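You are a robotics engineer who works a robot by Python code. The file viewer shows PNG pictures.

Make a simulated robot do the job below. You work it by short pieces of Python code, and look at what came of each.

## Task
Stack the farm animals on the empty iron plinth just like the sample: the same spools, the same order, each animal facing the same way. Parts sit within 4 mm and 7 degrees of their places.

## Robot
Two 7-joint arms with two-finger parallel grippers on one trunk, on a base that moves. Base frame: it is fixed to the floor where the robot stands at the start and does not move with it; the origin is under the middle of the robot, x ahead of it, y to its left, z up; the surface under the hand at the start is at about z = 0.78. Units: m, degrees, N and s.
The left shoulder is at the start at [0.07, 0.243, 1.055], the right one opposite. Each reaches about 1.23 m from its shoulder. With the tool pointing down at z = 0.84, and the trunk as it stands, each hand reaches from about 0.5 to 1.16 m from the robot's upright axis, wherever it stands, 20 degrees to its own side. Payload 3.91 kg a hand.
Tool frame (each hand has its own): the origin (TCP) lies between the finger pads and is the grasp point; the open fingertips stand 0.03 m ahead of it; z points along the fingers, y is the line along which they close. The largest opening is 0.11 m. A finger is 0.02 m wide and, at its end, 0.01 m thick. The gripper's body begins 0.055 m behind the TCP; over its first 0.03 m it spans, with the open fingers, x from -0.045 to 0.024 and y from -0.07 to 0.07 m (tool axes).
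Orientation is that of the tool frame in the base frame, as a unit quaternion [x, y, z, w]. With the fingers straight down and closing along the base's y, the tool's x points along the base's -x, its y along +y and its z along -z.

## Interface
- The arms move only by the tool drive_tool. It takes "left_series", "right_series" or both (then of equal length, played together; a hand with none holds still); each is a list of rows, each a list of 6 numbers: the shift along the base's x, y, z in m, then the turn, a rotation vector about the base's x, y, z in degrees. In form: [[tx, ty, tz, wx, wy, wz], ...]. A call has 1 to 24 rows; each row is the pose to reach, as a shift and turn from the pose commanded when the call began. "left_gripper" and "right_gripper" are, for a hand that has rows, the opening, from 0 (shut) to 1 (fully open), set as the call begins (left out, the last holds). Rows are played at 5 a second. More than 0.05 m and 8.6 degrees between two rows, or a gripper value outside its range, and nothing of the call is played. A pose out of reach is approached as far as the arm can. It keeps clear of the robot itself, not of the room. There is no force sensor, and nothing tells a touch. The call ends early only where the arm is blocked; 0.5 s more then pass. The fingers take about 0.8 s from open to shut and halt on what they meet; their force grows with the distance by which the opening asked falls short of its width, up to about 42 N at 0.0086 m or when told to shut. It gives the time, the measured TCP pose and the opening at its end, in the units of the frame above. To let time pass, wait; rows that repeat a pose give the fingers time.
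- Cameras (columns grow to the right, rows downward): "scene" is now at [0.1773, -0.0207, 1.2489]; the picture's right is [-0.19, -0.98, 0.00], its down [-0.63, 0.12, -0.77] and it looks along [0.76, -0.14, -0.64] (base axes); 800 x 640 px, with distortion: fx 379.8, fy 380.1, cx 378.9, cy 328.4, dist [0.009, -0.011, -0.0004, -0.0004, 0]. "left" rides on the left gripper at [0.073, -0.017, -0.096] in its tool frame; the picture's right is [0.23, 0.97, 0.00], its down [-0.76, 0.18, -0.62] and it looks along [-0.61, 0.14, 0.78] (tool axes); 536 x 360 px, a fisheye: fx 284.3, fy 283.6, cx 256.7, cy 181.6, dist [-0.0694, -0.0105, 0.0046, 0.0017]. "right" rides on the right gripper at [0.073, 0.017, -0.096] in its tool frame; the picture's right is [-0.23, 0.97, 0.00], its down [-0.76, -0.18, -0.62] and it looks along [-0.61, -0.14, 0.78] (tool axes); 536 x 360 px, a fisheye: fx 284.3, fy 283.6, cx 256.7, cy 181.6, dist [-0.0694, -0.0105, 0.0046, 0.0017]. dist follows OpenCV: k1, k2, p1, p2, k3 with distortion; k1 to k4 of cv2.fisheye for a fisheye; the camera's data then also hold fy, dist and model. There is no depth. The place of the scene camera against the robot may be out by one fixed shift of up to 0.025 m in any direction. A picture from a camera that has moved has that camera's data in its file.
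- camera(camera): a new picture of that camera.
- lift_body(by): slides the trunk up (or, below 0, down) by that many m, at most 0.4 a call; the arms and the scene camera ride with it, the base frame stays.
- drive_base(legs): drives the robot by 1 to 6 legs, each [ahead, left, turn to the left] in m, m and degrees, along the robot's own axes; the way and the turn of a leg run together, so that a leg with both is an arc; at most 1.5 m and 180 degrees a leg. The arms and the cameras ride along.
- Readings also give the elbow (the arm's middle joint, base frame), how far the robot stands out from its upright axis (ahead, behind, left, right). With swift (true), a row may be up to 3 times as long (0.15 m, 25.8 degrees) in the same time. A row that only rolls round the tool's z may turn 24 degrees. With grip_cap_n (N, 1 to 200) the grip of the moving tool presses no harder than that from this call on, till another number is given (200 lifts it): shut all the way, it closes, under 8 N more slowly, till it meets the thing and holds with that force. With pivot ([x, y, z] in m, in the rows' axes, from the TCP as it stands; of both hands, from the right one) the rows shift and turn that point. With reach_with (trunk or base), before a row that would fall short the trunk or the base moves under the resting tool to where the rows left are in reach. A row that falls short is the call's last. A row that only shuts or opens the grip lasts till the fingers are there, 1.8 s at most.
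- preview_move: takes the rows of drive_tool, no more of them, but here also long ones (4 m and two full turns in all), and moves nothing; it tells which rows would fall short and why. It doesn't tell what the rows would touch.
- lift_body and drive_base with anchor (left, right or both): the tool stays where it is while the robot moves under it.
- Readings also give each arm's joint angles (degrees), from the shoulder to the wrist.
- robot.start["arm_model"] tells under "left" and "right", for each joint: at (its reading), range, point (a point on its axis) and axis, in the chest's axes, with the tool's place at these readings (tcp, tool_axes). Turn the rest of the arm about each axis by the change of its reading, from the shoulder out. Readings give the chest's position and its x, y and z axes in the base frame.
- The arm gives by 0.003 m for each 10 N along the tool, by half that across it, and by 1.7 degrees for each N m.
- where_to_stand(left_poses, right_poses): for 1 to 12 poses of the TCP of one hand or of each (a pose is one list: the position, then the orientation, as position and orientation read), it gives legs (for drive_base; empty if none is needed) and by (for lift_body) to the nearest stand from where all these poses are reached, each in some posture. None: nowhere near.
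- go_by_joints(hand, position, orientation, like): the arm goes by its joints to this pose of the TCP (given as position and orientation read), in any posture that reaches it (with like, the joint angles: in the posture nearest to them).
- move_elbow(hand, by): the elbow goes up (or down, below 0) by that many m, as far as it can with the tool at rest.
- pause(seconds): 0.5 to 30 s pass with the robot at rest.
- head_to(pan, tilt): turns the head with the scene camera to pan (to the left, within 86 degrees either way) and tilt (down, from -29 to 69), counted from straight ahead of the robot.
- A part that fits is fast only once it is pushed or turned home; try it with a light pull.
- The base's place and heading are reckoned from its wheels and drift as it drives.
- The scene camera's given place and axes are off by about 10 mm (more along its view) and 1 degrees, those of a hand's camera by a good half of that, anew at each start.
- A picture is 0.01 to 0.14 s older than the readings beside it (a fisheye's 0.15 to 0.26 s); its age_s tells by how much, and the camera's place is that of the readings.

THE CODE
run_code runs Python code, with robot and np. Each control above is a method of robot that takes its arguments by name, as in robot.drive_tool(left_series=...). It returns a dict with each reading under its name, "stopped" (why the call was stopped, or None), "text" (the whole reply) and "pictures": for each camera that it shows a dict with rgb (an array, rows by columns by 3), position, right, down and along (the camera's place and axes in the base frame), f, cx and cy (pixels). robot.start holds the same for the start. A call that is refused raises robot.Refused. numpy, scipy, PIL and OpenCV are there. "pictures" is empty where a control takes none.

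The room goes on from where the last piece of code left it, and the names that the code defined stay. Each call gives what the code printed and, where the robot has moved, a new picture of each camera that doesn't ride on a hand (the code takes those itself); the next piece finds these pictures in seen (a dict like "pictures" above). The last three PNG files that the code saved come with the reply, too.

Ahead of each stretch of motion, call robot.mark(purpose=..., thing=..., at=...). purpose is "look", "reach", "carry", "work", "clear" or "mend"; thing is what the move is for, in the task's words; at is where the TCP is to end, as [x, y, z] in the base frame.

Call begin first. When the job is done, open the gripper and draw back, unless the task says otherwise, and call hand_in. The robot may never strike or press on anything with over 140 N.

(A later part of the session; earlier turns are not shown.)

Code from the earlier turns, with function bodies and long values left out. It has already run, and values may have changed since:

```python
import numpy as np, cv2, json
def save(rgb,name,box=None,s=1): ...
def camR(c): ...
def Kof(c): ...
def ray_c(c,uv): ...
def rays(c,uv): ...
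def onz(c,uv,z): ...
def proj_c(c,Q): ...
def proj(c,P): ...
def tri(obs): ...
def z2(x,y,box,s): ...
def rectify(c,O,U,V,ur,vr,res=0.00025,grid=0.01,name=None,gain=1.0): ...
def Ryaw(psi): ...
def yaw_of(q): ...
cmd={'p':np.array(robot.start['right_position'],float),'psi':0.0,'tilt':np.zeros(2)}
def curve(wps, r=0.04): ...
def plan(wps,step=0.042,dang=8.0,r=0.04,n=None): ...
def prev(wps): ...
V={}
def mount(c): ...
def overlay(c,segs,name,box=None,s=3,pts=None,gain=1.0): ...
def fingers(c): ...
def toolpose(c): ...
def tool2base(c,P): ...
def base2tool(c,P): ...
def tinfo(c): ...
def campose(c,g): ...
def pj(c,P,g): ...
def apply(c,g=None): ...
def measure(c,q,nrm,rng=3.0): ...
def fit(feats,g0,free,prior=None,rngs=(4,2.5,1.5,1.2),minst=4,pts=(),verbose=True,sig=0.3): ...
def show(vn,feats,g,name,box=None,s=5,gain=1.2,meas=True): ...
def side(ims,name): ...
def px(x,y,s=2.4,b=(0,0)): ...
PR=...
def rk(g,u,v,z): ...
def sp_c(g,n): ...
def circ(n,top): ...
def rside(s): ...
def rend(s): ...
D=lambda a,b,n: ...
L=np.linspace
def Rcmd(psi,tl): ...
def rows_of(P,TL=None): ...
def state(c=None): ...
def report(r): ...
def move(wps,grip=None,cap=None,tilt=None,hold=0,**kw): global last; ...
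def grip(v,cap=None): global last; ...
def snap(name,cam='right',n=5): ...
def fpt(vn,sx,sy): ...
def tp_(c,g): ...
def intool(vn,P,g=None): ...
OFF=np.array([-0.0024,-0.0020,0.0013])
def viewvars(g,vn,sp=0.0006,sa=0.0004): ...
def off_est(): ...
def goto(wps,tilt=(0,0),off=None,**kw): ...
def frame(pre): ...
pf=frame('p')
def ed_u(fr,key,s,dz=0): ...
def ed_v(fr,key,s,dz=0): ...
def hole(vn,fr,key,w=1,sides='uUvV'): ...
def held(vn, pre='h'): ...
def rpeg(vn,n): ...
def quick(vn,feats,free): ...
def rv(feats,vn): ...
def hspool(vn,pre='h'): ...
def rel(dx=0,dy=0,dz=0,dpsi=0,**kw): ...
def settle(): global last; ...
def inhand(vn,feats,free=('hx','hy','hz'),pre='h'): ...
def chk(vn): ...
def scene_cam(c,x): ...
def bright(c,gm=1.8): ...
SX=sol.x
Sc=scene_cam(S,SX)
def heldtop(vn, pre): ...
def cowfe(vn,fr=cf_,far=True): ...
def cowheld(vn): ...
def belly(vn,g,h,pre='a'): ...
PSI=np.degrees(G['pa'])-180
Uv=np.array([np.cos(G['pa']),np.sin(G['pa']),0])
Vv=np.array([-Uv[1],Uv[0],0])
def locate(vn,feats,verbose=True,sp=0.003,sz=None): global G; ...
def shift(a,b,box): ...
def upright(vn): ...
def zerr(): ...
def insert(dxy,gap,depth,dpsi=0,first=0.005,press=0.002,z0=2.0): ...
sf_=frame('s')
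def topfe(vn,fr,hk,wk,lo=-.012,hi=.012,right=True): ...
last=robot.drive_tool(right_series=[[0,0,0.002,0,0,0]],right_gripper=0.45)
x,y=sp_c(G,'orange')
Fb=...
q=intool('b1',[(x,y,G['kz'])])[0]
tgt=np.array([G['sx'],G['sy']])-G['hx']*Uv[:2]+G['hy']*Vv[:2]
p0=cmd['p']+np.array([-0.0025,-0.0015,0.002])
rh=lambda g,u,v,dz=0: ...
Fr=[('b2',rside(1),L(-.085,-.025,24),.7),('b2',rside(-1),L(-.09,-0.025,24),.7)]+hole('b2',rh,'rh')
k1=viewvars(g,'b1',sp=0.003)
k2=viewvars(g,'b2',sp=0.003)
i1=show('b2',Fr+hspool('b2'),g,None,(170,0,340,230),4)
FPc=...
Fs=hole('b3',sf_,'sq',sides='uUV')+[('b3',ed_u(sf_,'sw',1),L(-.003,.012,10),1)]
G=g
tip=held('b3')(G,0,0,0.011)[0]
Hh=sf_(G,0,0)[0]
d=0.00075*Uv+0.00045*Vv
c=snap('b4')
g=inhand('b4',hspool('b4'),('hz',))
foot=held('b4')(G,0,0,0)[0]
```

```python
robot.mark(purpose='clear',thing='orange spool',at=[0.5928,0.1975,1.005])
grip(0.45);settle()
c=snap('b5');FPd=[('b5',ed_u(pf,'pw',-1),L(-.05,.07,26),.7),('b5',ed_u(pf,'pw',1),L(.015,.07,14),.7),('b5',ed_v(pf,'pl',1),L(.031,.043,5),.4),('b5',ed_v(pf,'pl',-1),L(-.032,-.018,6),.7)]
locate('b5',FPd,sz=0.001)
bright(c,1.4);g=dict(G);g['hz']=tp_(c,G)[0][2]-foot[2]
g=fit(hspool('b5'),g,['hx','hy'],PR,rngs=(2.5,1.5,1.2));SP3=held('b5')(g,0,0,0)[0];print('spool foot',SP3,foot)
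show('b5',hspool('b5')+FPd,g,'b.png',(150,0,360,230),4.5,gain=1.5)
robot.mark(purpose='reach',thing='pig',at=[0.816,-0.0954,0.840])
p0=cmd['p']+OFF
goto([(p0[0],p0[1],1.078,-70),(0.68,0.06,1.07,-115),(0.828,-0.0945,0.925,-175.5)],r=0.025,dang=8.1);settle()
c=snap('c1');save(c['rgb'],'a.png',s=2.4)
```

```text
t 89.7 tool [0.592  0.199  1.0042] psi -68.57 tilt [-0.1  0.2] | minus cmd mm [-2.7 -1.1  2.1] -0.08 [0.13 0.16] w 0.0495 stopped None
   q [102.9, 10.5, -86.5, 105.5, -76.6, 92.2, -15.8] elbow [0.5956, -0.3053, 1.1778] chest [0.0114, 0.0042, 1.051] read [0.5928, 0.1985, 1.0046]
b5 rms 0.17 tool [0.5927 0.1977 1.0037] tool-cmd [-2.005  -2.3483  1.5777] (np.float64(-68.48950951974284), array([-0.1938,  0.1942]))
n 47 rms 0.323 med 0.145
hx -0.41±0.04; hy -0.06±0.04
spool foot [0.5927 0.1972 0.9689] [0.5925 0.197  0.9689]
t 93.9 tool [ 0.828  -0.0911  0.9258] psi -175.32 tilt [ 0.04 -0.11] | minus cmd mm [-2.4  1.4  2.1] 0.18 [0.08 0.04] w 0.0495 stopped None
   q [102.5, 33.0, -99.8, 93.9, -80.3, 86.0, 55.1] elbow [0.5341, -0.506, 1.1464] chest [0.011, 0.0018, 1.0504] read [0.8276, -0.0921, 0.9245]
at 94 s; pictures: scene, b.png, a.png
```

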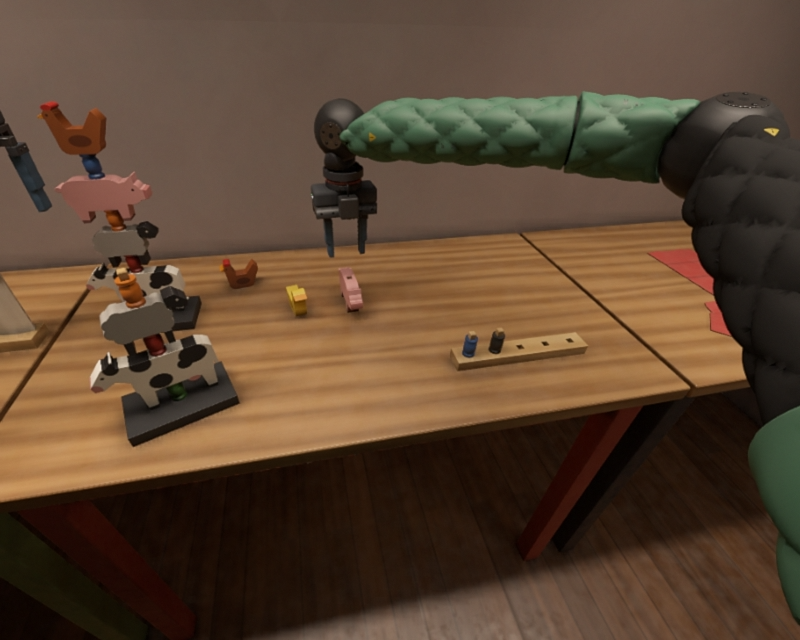

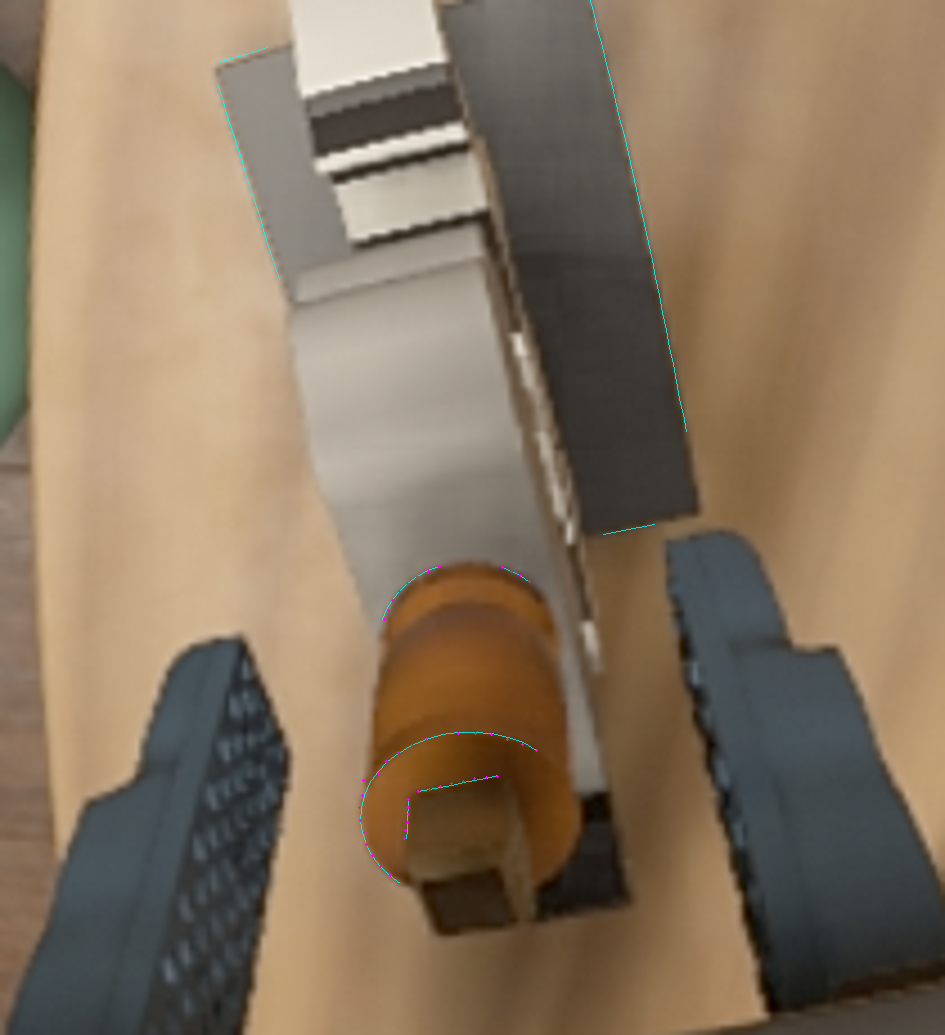

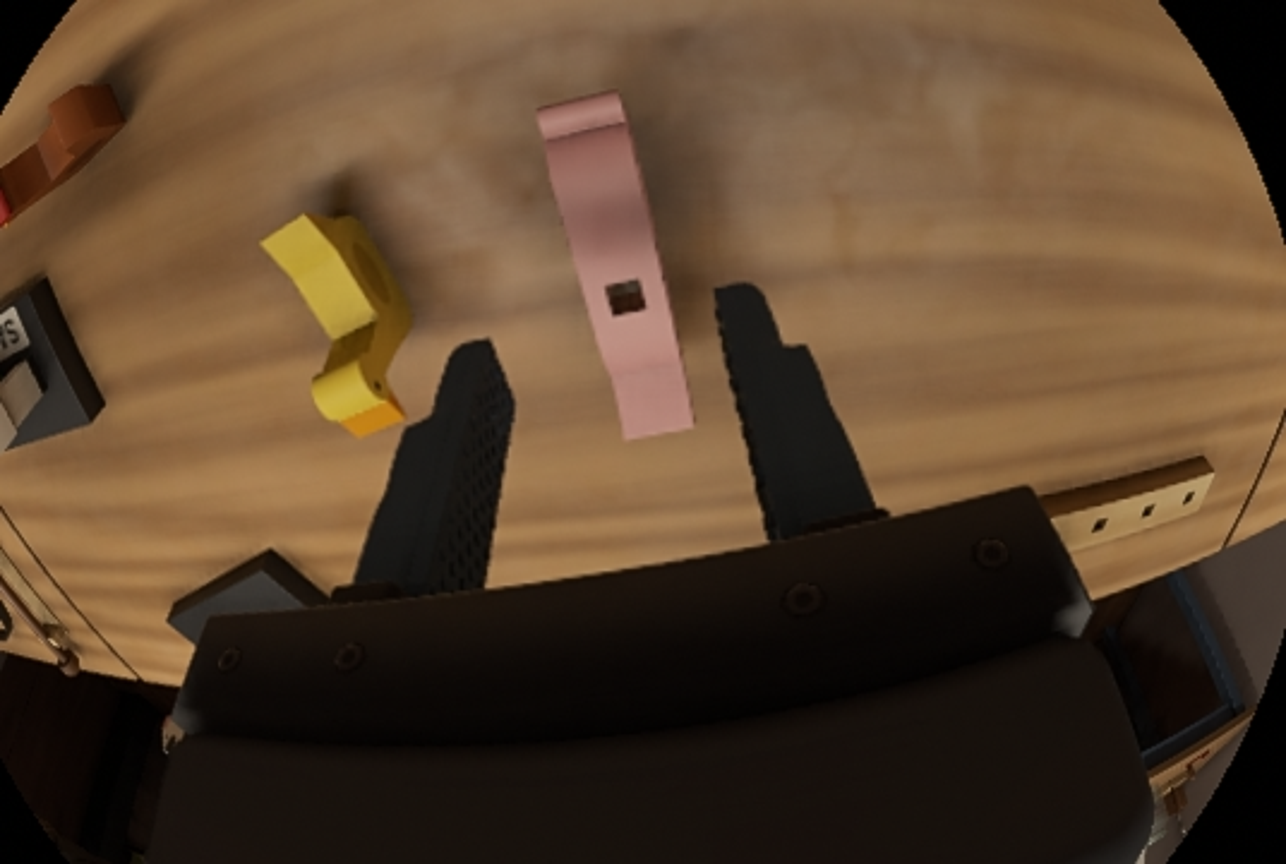

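```python
c=V['c1'];g=dict(G);Vc1=viewvars(g,'c1');apply(c,g)
ZP=0.8455
Q=onz(c,[px(625,297)],ZP);print(Q)
qf=frame('q')
g.update(qx=Q[0,0],qy=Q[0,1],qz=ZP,qa=np.radians(4.5),qw=0.0119,qq=0.00528)
Fc1=topfe('c1',qf,'qq','qw',-.02,.02)
g=fit(Fc1,g,['qx','qy','qa','qw','qq'],PR);print(np.degrees(g['qa'])-180);G=g
i1=show('c1',Fc1,g,None,(205,25,315,195),5)
ps=np.degrees(g['qa'])-180
assert abs(ps+175.5)<4 and abs(g['qx']-0.816)<0.004 and abs(g['qy']+0.0954)<0.005
o=(state()[0]+np.array(last['right_position']))/2-cmd['p'];o=(o*2+OFF)/3;print(o)
goto([(g['qx'],g['qy'],0.895,ps),(g['qx'],g['qy'],0.840,ps)],off=o,step=0.03,r=0.02);settle()
c=snap('c2');g=dict(G);Vc2=viewvars(g,'c2');Fc2=topfe('c2',qf,'qq','qw',-.015,.015)
PR['qw']=(0.0119,0.0001)
g=fit(Fc1+Fc2,g,['qx','qy','qz','qa','qw','qq']+Vc1+Vc2,PR,rngs=(7,4,2,1.5,1.2));print(np.degrees(g['qa'])-180,intool('c2',qf(g,0,0),g)*1000)
side([i1,show('c2',Fc2,g,None,(180,30,330,245),4.5)],'a.png');G=g
```

```text
[[ 0.8157 -0.0959  0.8455]]
n 56 rms 0.157 med 0.102
qx 815.55±0.07; qy -96.09±0.04; qa 71.96±3.50; qw 11.97±0.04; qq 5.23±0.04
-175.87722111146806
[-0.0027 -0.0003  0.0014]
t 95.7 tool [ 0.8141 -0.0979  0.8417] psi -175.77 tilt [-0.06 -0.17] | minus cmd mm [-4.1 -2.1  3.1] 0.33 [-0.   -0.19] w 0.0495 stopped None
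   q [98.7, 33.9, -102.9, 96.5, -84.3, 80.9, 57.2] elbow [0.5335, -0.5157, 1.1098] chest [0.0111, 0.0025, 1.0483] read [0.8165, -0.0974, 0.841]
n 100 rms 0.337 med 0.144
qx 815.44±0.72; qy -95.60±0.43; qz 845.14±1.04; qa 73.43±2.44; qw 11.94±0.08; qq 5.26±0.05; c1_x 0.00±0.45; c1_y -1.36±0.43; c1_z -0.94±0.53; c1_a 0.02±0.40; c1_b 0.00±0.40; c1_c 0.01±0.40; c2_x 1.42±0.45; c2_y -0.16±0.43; c2_z -0.59±0.53; c2_a 0.01±0.40; c2_b -0.02±0.40; c2_c -0.01±0.40
-175.7927115738999 [[-0.0595 -2.7725 -4.5271]]
at 96 s; pictures: scene, a.png
```

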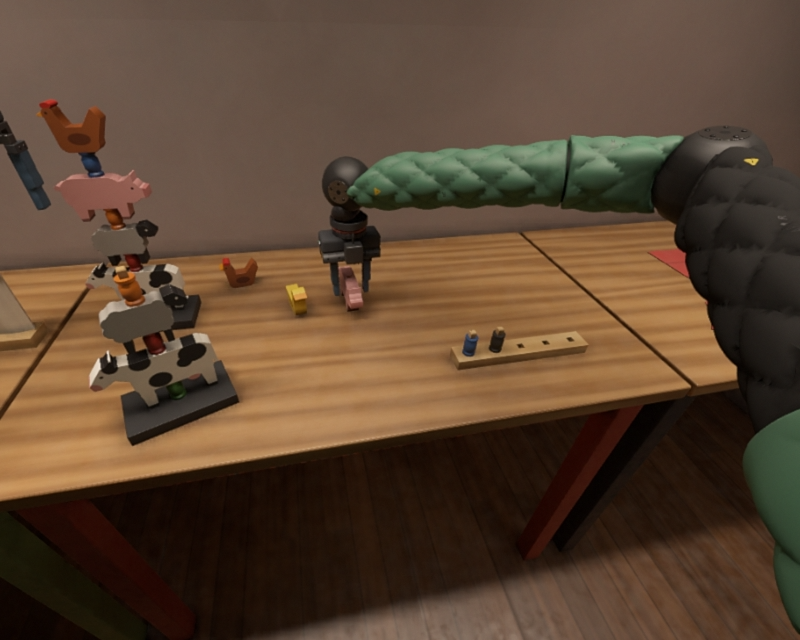

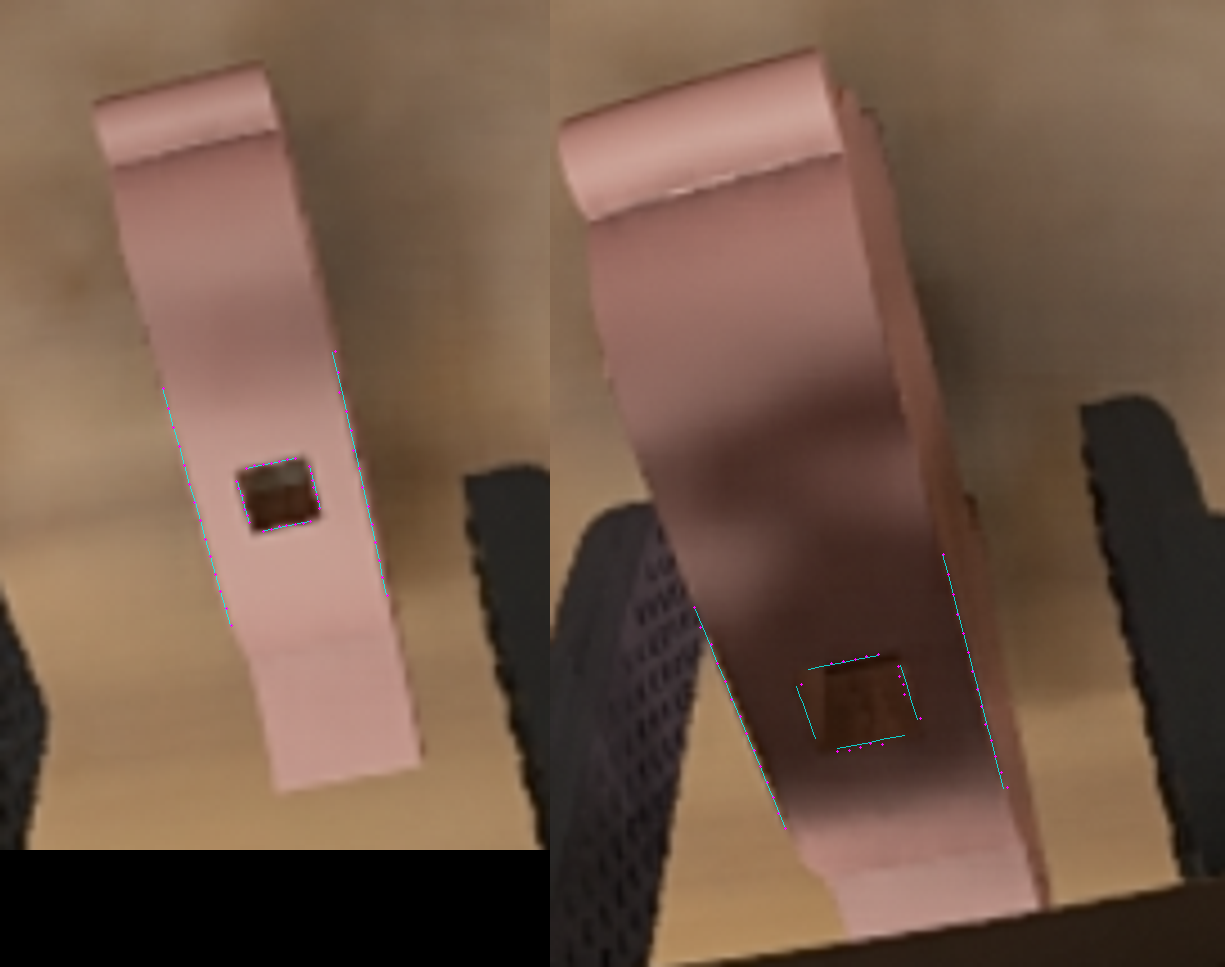

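```python
rel(0,0.0025,0,n=1,grip=0.31);grip(0);settle()
c=snap('c3',n=9);bright(c,1.8);bright(V['c2'],1.8)
apply(V['c1']);apply(V['c2'])
P1=tri([(V['c1'],z2(110,166,(205,25),5)),(V['c2'],z2(592-550,220,(180,30),4.5))]);P2=tri([(V['c1'],z2(277,128,(205,25),5)),(V['c2'],z2(840-550,153,(180,30),4.5))]);print(P1,P2)
uq=np.array([np.cos(G['qa']),np.sin(G['qa']),0]);m=(P1[0]+P2[0])/2-qf(G,0,0)[0];print(m@uq,m[2])
g=dict(G);g.update(qt=float(m@uq),qh=float(m[2]))
def tail(vn,fr): return [(vn,lambda g,t:fr(g,g['qt'],t,g['qh']),L(-.009,.009,10),1)]
q=intool('c2',qf(g,0,0),g)[0]
viewvars(g,'c3');g.update(ax=q[0],ay=-0.0003,az=q[2],aa=0.,ab=0.)
Fc3=topfe('c3',heldtop('c3','a'),'qq','qw',-.015,.015,right=False)
g=fit(Fc3,g,['ax','ay'],PR,minst=2.5);G=g;G['ab']=upright('c2');print('ab',G['ab'],'az',G['az'])
show('c3',Fc3+tail('c3',heldtop('c3','a')),g,'a.png',(180,30,330,245),5,gain=2)
```

```text
t 97.0 tool [ 0.8149 -0.0952  0.8404] psi -175.75 tilt [-0.09 -0.11] | minus cmd mm [-3.3 -1.9  1.8] 0.35 [-0.04 -0.13] w 0.0335 stopped None
   q [98.6, 33.7, -102.8, 96.3, -84.3, 81.0, 57.3] elbow [0.5374, -0.5154, 1.1111] chest [0.0111, 0.0025, 1.0483] read [0.8161, -0.0955, 0.8408]
t 97.6 tool [ 0.8147 -0.0952  0.8407] psi -175.75 tilt [-0.14 -0.05] | minus cmd mm [-3.5 -1.9  2.1] 0.36 [-0.09 -0.07] w 0.0237 stopped None
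   q [98.7, 33.7, -102.8, 96.3, -84.2, 81.1, 57.3] elbow [0.5374, -0.5154, 1.1111] chest [0.0111, 0.0025, 1.0482] read [0.816, -0.0955, 0.8411]
(array([ 0.8651, -0.0796,  0.8319]), [array([0., 0.]), array([-0., -0.])]) (array([ 0.8674, -0.1033,  0.8347]), [array([-0.1, -0.1]), array([0.1, 0.1])])
0.05099176659567199 -0.011838261805307893
n 40 rms 0.494 med 0.284
ax -0.67±0.06; ay -0.09±0.04
ab -0.0025064485596863056 az -0.004527104965066409
at 98 s; pictures: scene, a.png
```

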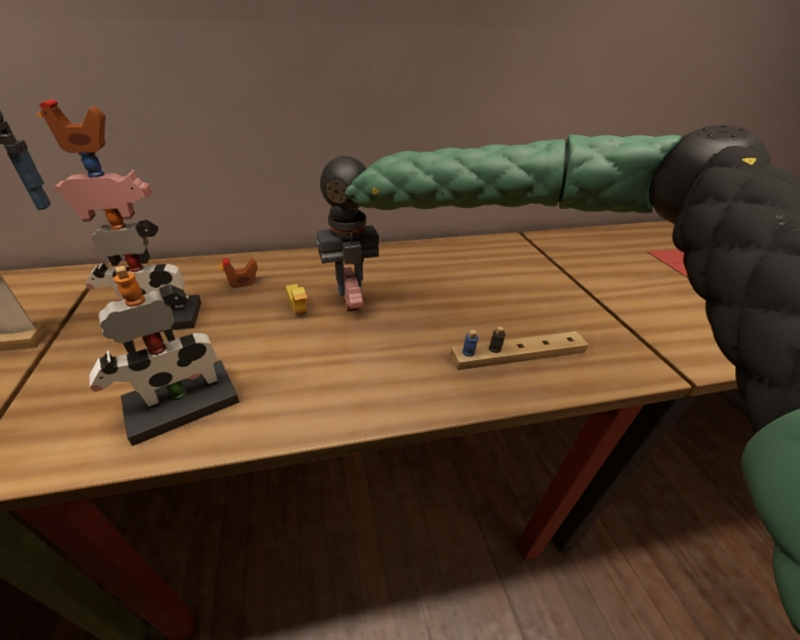

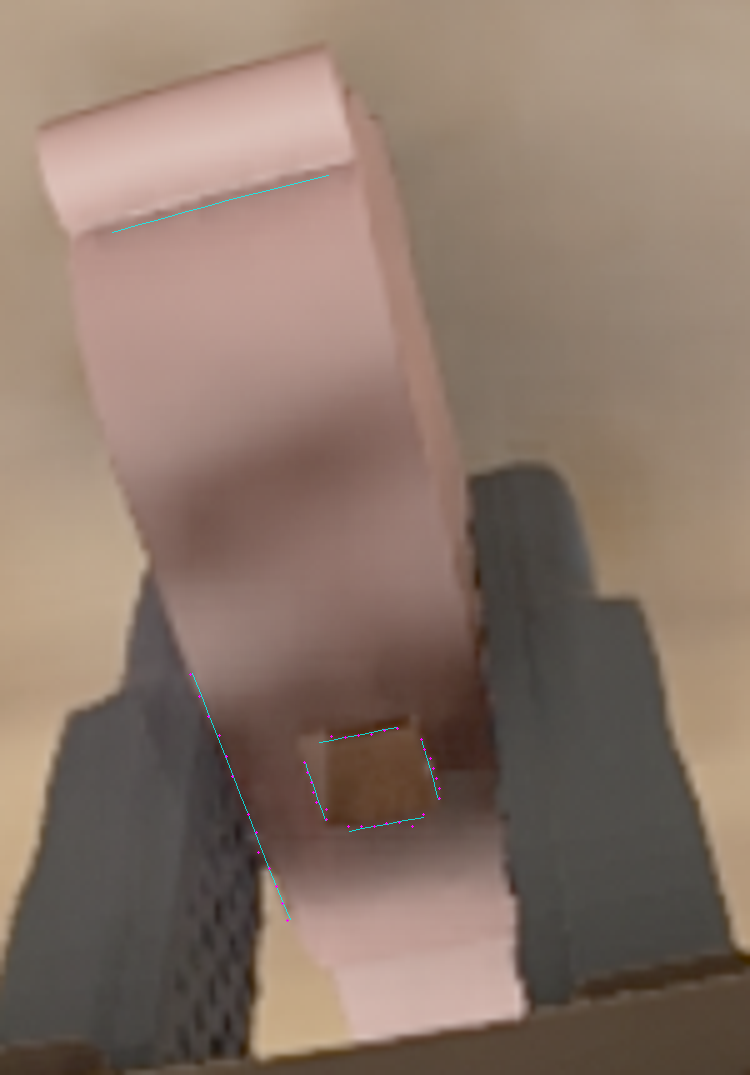

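```python
HP=0.048
G['ax']=-0.0003
robot.mark(purpose='carry',thing='pig',at=[0.5926,0.1975,1.0495])
tgt=SP3[:2]-G['ax']*Uv[:2]+G['ay']*Vv[:2];print(tgt)
o=np.array([-0.0022,-0.002,0.002]);p0=cmd['p']+o
W_=[(p0[0],p0[1],0.91,-171),(0.69,0.06,1.095,-112),(tgt[0],tgt[1],1.10,PSI-2),(tgt[0],tgt[1],1.0725,PSI)]
r=prev([np.array(w)-np.r_[o,0] for w in W_]);assert 'every row is in reach' in r['text']
goto(W_,r=0.02,dang=8.1,off=o);settle()
c=snap('c4',n=7);save(c['rgb'],'a.png',s=2.4)
```

```text
[0.5926 0.1975]
every row is in reach
t 101.9 tool [0.592  0.1962 1.0726] psi -69.02 tilt [0.35 0.16] | minus cmd mm [-2.8 -3.3  2.1] -0.10 [0.25 0.09] w 0.0237 stopped None
   q [106.9, 10.6, -83.4, 103.2, -72.0, 94.9, -16.6] elbow [0.5833, -0.308, 1.2117] chest [0.0109, 0.004, 1.0498] read [0.5921, 0.197, 1.0726]
at 102 s; pictures: scene, a.png
```

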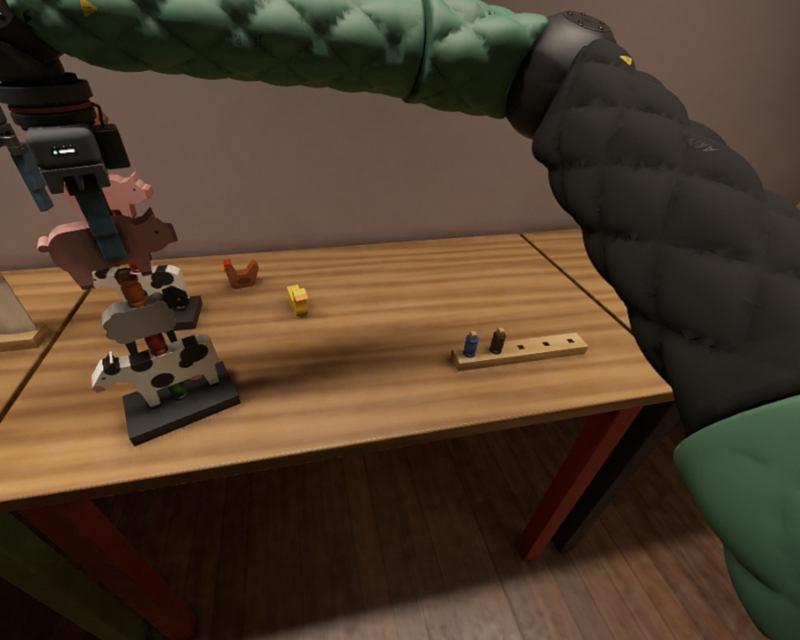

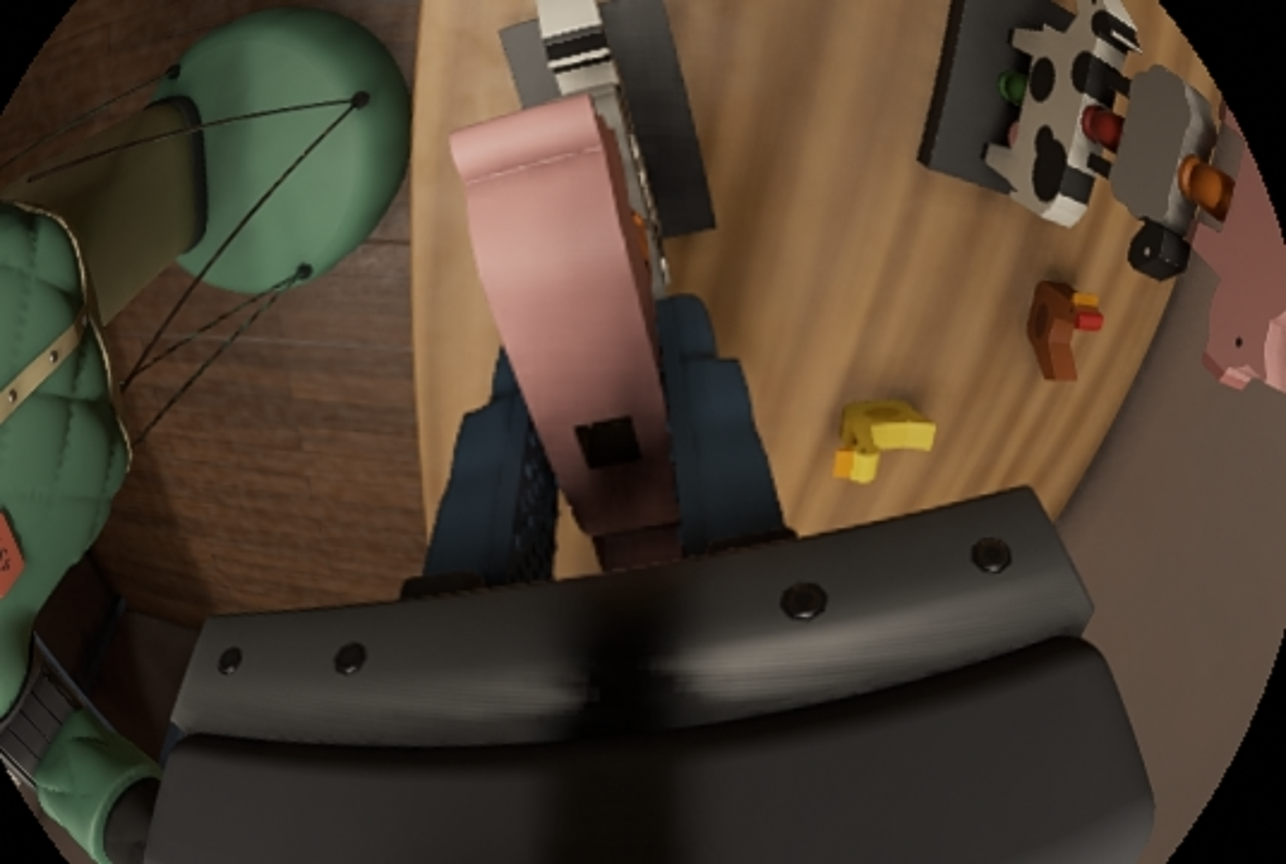

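```python
FPe=[('c4',ed_u(pf,'pw',-1),L(-.07,.07,30),.7),('c4',ed_u(pf,'pw',1),L(.04,.07,10),.7),('c4',ed_v(pf,'pl',1),L(.028,.043,6),.4),('c4',ed_v(pf,'pl',-1),L(-.043,-.02,8),.7)]
locate('c4',FPe,sz=0.001)
i1=show('c4',FPe,G,None,(180,0,330,245),4,gain=1.4)
bright(V['c4'],1.4);Fc4=topfe('c4',heldtop('c4','a'),'qq','qw',-.015,.015,right=False)
g=inhand('c4',Fc4,('ax','ay'))
g2=inhand('c4',Fc4,('ax','ay','az'))
side([i1,show('c4',Fc4+tail('c4',heldtop('c4','a')),g,None,(180,0,330,245),4,gain=1.8)],'a.png')
TOP3=SP3+[0,0,G['sh']];B_=belly('c4',g,HP);dd=TOP3-B_;print('diff',dd*1000,dd@Uv*1000,dd@Vv*1000)
So=scene_cam(snap('Sc4','scene',8),SX);ht=belly('c4',g,0)
i1=rectify(So,ht+0.012*Vv,-Uv,[0,0,1],(-0.07,0.075),(-0.12,0.02),res=0.0002,gain=2.0)
i2=rectify(So,ht,-Uv,[0,0,1],(-0.07,0.075),(-0.12,0.02),res=0.0002,gain=2.0)
side([i1,i2],'b.png')
# the sample's pig, the same way
sp=onz(Sc,[z2(x,y,(20,90),3.5) for x,y in [(305,848),(610,819),(629,728)]],G['pz']);Cs=(sp[0]+sp[2])/2;Us=(sp[0]-sp[1]);Us/=np.linalg.norm(Us);Vs=np.array([-Us[1],Us[0],0]);print(Cs,Us)
hs=np.r_[Cs[:2],1.054]
i1=rectify(Sc,hs+0.012*Vs,-Us,[0,0,1],(-0.07,0.075),(-0.09,0.11),res=0.0002,gain=1.5)
i2=rectify(Sc,hs,-Us,[0,0,1],(-0.07,0.075),(-0.09,0.11),res=0.0002,gain=1.5)
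side([i1,i2],'c.png')
```

```text
c4 rms 0.16 tool [0.5923 0.1962 1.072 ] tool-cmd [-2.5621 -3.3058  1.5479] (np.float64(-69.05883094872577), array([0.3174, 0.2091]))
c4 in hand {'ax': 0.17, 'ay': -0.32} rms 0.33
c4 in hand {'ax': 0.37, 'ay': -0.26, 'az': -4.79} rms 0.33
diff [  0.8583   0.8185 -22.5121] 0.44808444477653747 -1.0981515811878146
[0.8259 0.2869 0.7977] [0.0072 1.     0.    ]
at 102 s; pictures: a.png, b.png, c.png
```

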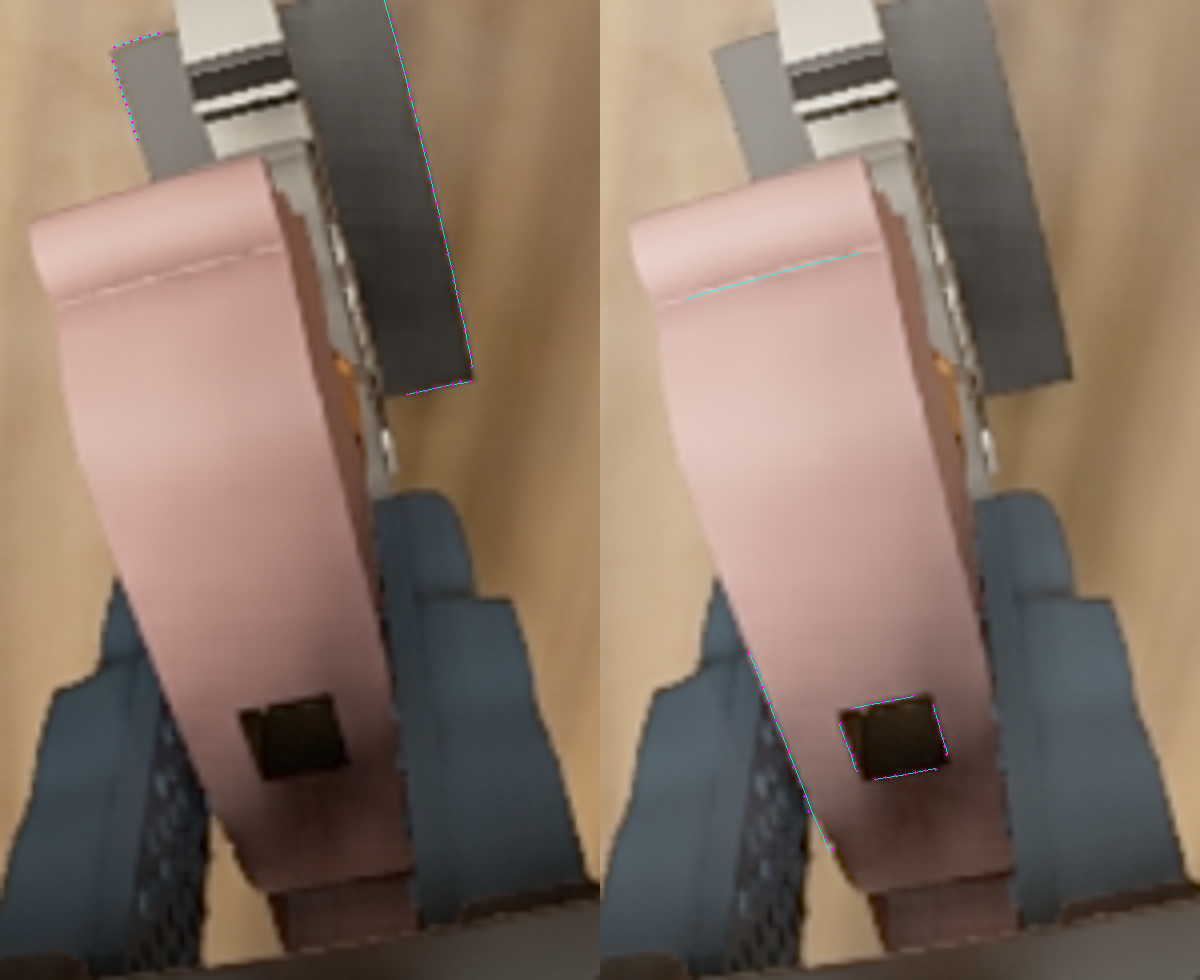

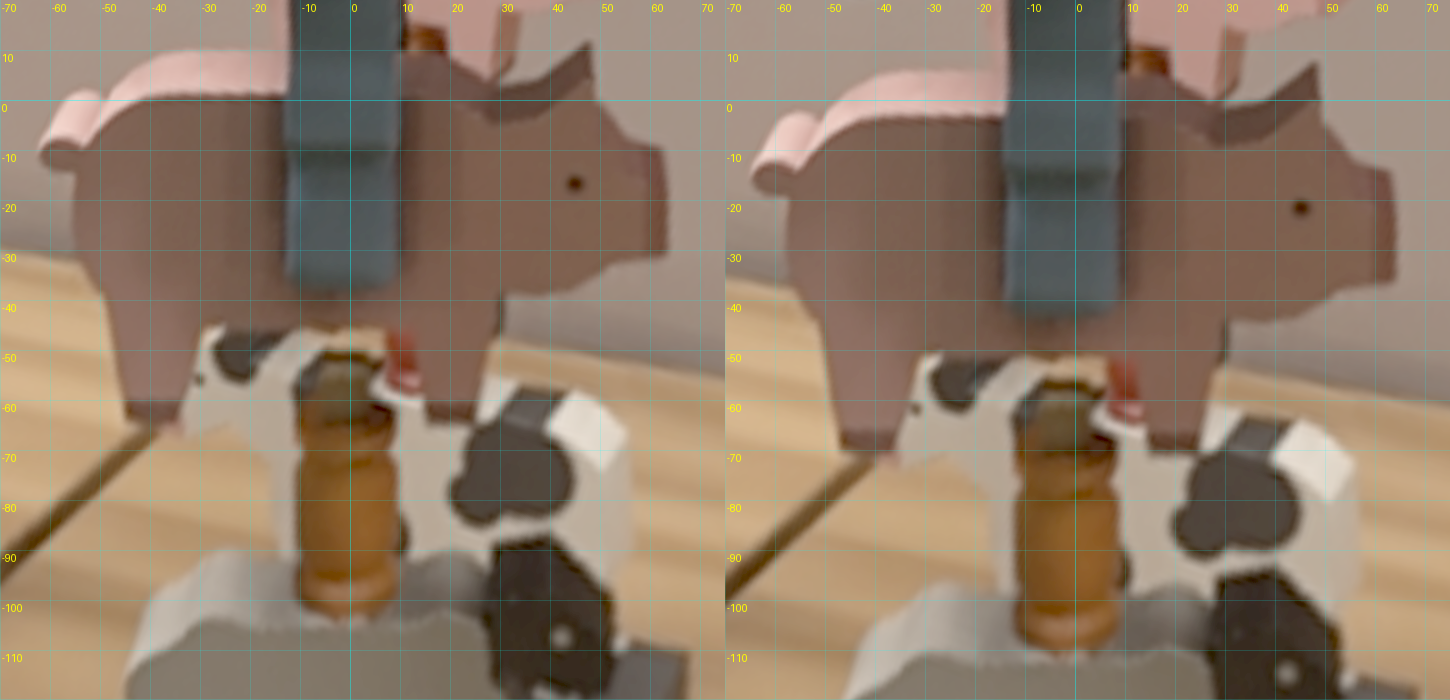

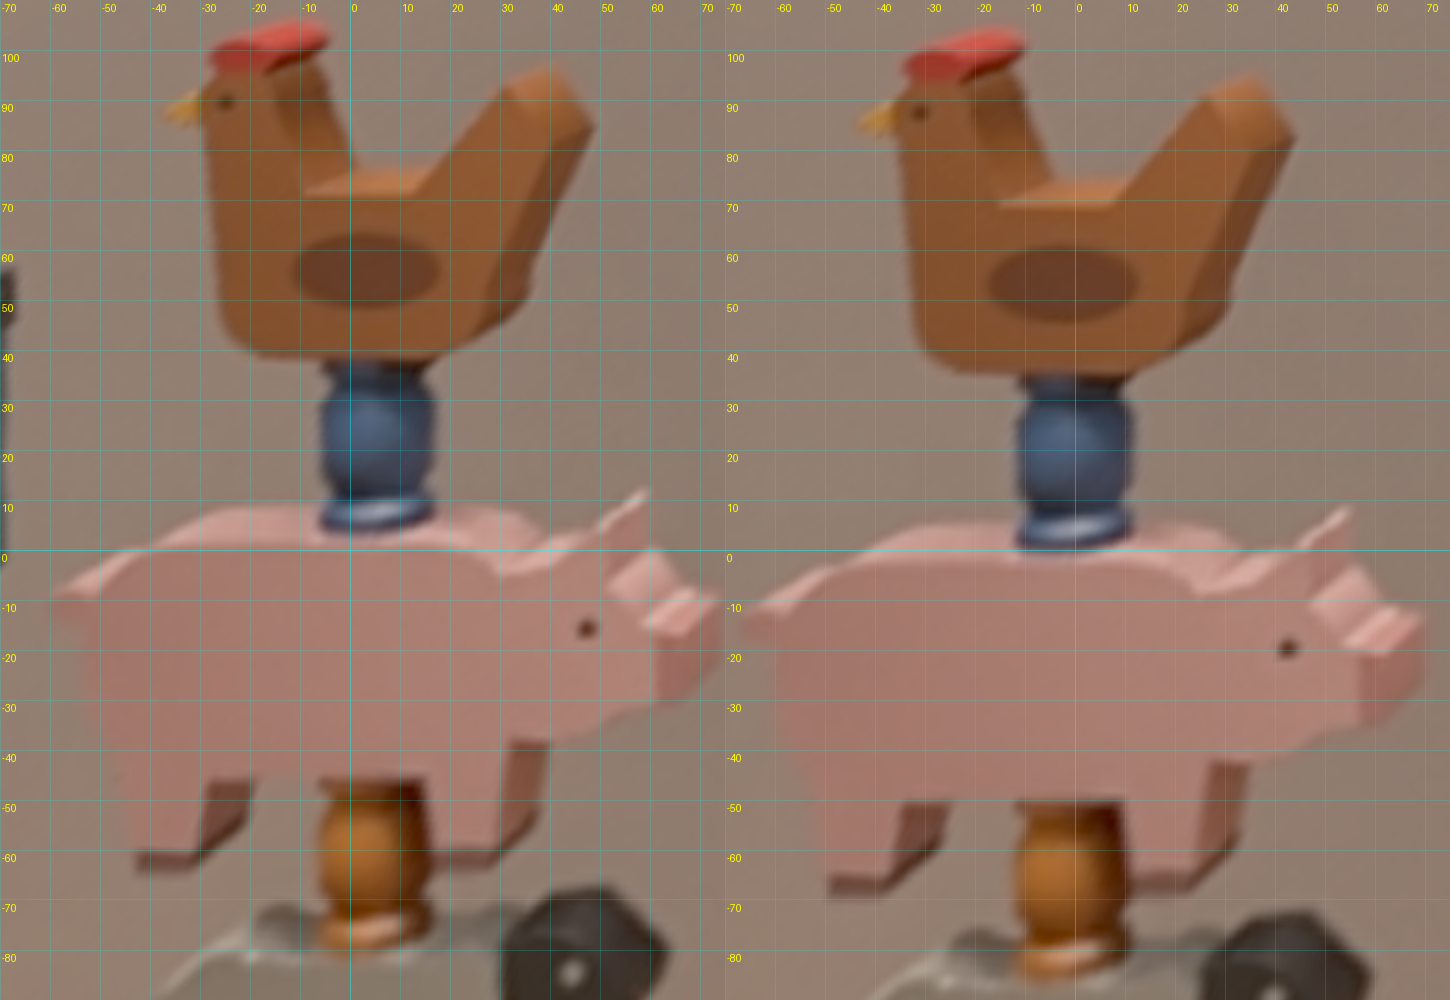

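```python
G=g
d=0.0000*Uv-0.0011*Vv
ok=insert(d[:2],0.0105,0.012,dpsi=0.45,z0=2.0,press=0.0025);settle()
c=snap('c5');locate('c5',FPe,sz=0.002);bright(c,1.4);g=inhand('c5',rv(topfe('c5',heldtop('c5','a'),'qq','qw',-.015,.015,right=False),'c5'),('ax','ay'))
B_=belly('c5',g,HP);dd=TOP3-B_;print('diff',dd*1000,dd@Uv*1000,dd@Vv*1000)
So=scene_cam(snap('Sc5','scene',8),SX);ht=belly('c5',g,0)
rectify(So,ht+0.012*Vv,-Uv,[0,0,1],(-0.1,0.09),(-0.28,0.02),res=0.0003,gain=2,name='a.png')
```

```text
t 103.7 tool [0.5944 0.1988 1.0579] psi -68.50 tilt [0.19 0.33] | minus cmd mm [-1.5 -1.1  2.9] -0.02 [0.09 0.25] w 0.0237 stopped None
   q [106.0, 10.5, -84.1, 103.5, -72.9, 94.3, -16.9] elbow [0.5874, -0.3058, 1.2028] chest [0.0111, 0.0042, 1.0498] read [0.5925, 0.1992, 1.0569]
z error after the first part 2.4
t 104.6 tool [0.5929 0.1977 1.0488] psi -68.51 tilt [0.24 0.18] | minus cmd mm [-2.9 -2.3  3.3] -0.04 [0.15 0.1 ] w 0.0237 stopped None
   q [105.5, 10.6, -84.4, 103.9, -73.5, 93.9, -16.7] elbow [0.5886, -0.3052, 1.1978] chest [0.0108, 0.0041, 1.0499] read [0.5943, 0.1981, 1.0504]
z error at the end 4.1
c5 rms 0.18 tool [0.5935 0.1968 1.0489] tool-cmd [-2.3657 -3.1255  3.4188] (np.float64(-68.5119384649193), array([0.2469, 0.1867]))
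c5 in hand {'ax': 0.21, 'ay': -0.32} rms 0.35
diff [-0.3656  0.2578  0.6172] 0.37363997213775535 0.24608949809248176
at 105 s; pictures: scene, a.png
```

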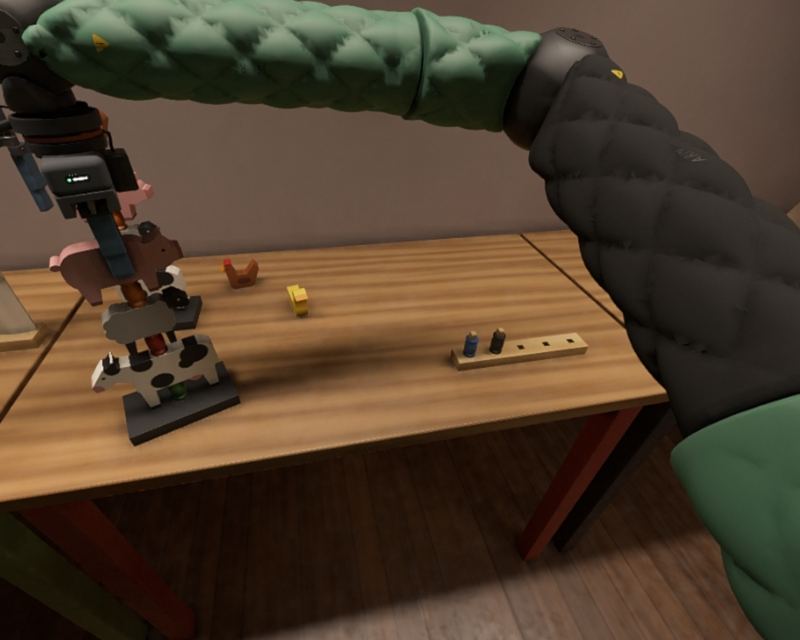

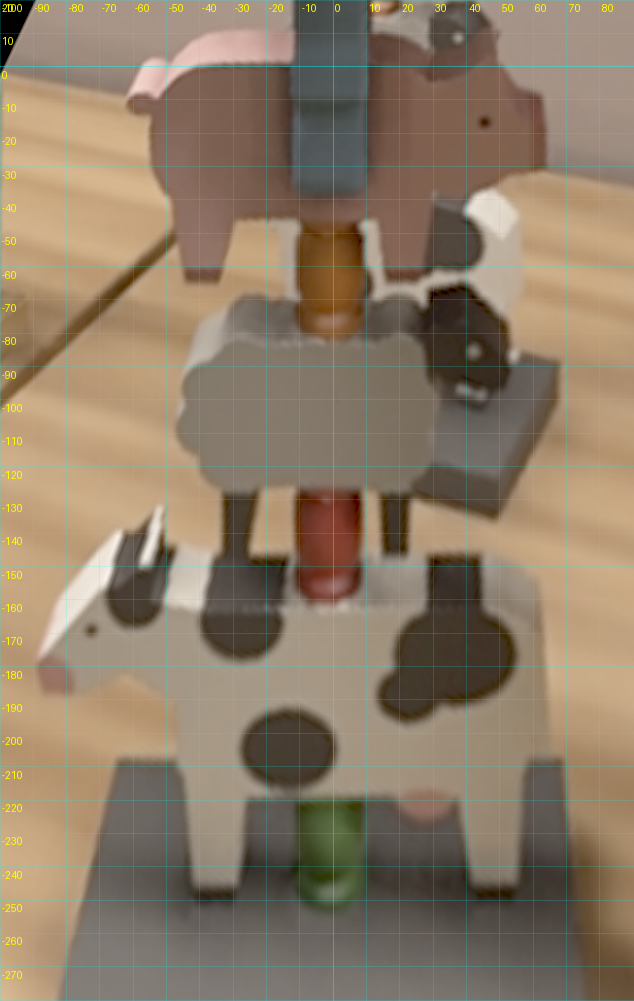

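```python
G=g
robot.mark(purpose='clear',thing='pig',at=[0.5935,0.197,1.049])
h=belly('c5',G,0)
last=robot.drive_tool(right_series=[[0,0,0.0015,0,0,0]],right_gripper=0.45);cmd['p']=cmd['p']+[0,0,0.0015];report(last);settle()
c=snap('c6');locate('c6',FPe,sz=0.001)
g=dict(G);g.update(qx=h[0],qy=h[1],qz=h[2],qa=G['pa']);print(h)
bright(c,1.4);Fc6=topfe('c6',qf,'qq','qw',-.015,.015)
g=fit(Fc6,g,['qx','qy','qa'],PR);print(np.degrees(g['qa'])-180);G=g
show('c6',Fc6+rv(FPe,'c6'),g,'a.png',(170,0,350,240),4.5,gain=1.6)
x,y=sp_c(G,'blue')
if abs(G['qx']-h[0])<0.002 and abs(G['qy']-h[1])<0.002:
    robot.mark(purpose='reach',thing='blue spool',at=[x,y,0.833])
    o=np.array([-0.0022,-0.0015,0.002]);p0=cmd['p']+o
    goto([(p0[0],p0[1],1.125,-68.6),(0.597,0.04,1.115,-74),(x,y+0.015,0.925,-89.67),(x,y,0.885,-89.67),(x,y,0.8325,-89.67)],r=0.025,step=0.045,off=o);settle()
    c=snap('d1')
    Fd=[('d1',circ('blue',1),D(-40,220,26),1),('d1',circ('blue',0),D(20,150,12),1),('d1',rside(1),L(0.04,.12,30),.5),('d1',rside(-1),L(.09,.12,12),.5),('d1',rend(1),L(-.016,.016,10),.7)]
    locate('d1',Fd);print(intool('d1',[(x,y,G['kz'])])*1000)
    show('d1',Fd,G,'b.png',(130,0,390,260),4)
```

```text
t 105.7 tool [0.594  0.1991 1.0493] psi -68.37 tilt [0.2 0.2] | minus cmd mm [-1.9 -0.8  2.3] 0.10 [0.11 0.13] w 0.0498 stopped None
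   q [105.5, 10.5, -84.5, 103.8, -73.5, 93.9, -16.7] elbow [0.5892, -0.3046, 1.1969] chest [0.0111, 0.0042, 1.0497] read [0.5946, 0.1989, 1.0492]
c6 rms 0.20 tool [0.5933 0.1969 1.0484] tool-cmd [-2.538  -3.0115  1.4131] (np.float64(-68.37375208596876), array([0.213 , 0.2097]))
[0.5931 0.1968 1.0534]
n 56 rms 0.367 med 0.161
qx 592.92±0.03; qy 196.46±0.05; qa 1950.92±3.35
-68.22070771736638
t 110.7 tool [ 0.6037 -0.276   0.8337] psi -89.66 tilt [-0.13 -0.17] | minus cmd mm [-3.6 -0.7  3.2] 0.10 [-0.01 -0.04] w 0.0498 stopped None
   q [90.4, 63.4, -93.4, 127.6, -92.4, 87.2, -26.1] elbow [0.3439, -0.7081, 1.0512] chest [0.0091, 0.0005, 1.0516] read [0.6046, -0.2762, 0.8334]
d1 rms 0.22 tool [ 0.6047 -0.2765  0.8332] tool-cmd [-2.6486 -1.2442  2.6826] (np.float64(-89.67016184008286), array([-0.1311, -0.1663]))
[[-0.1789  0.3461 35.9703]]
at 111 s; pictures: scene, a.png, b.png
```

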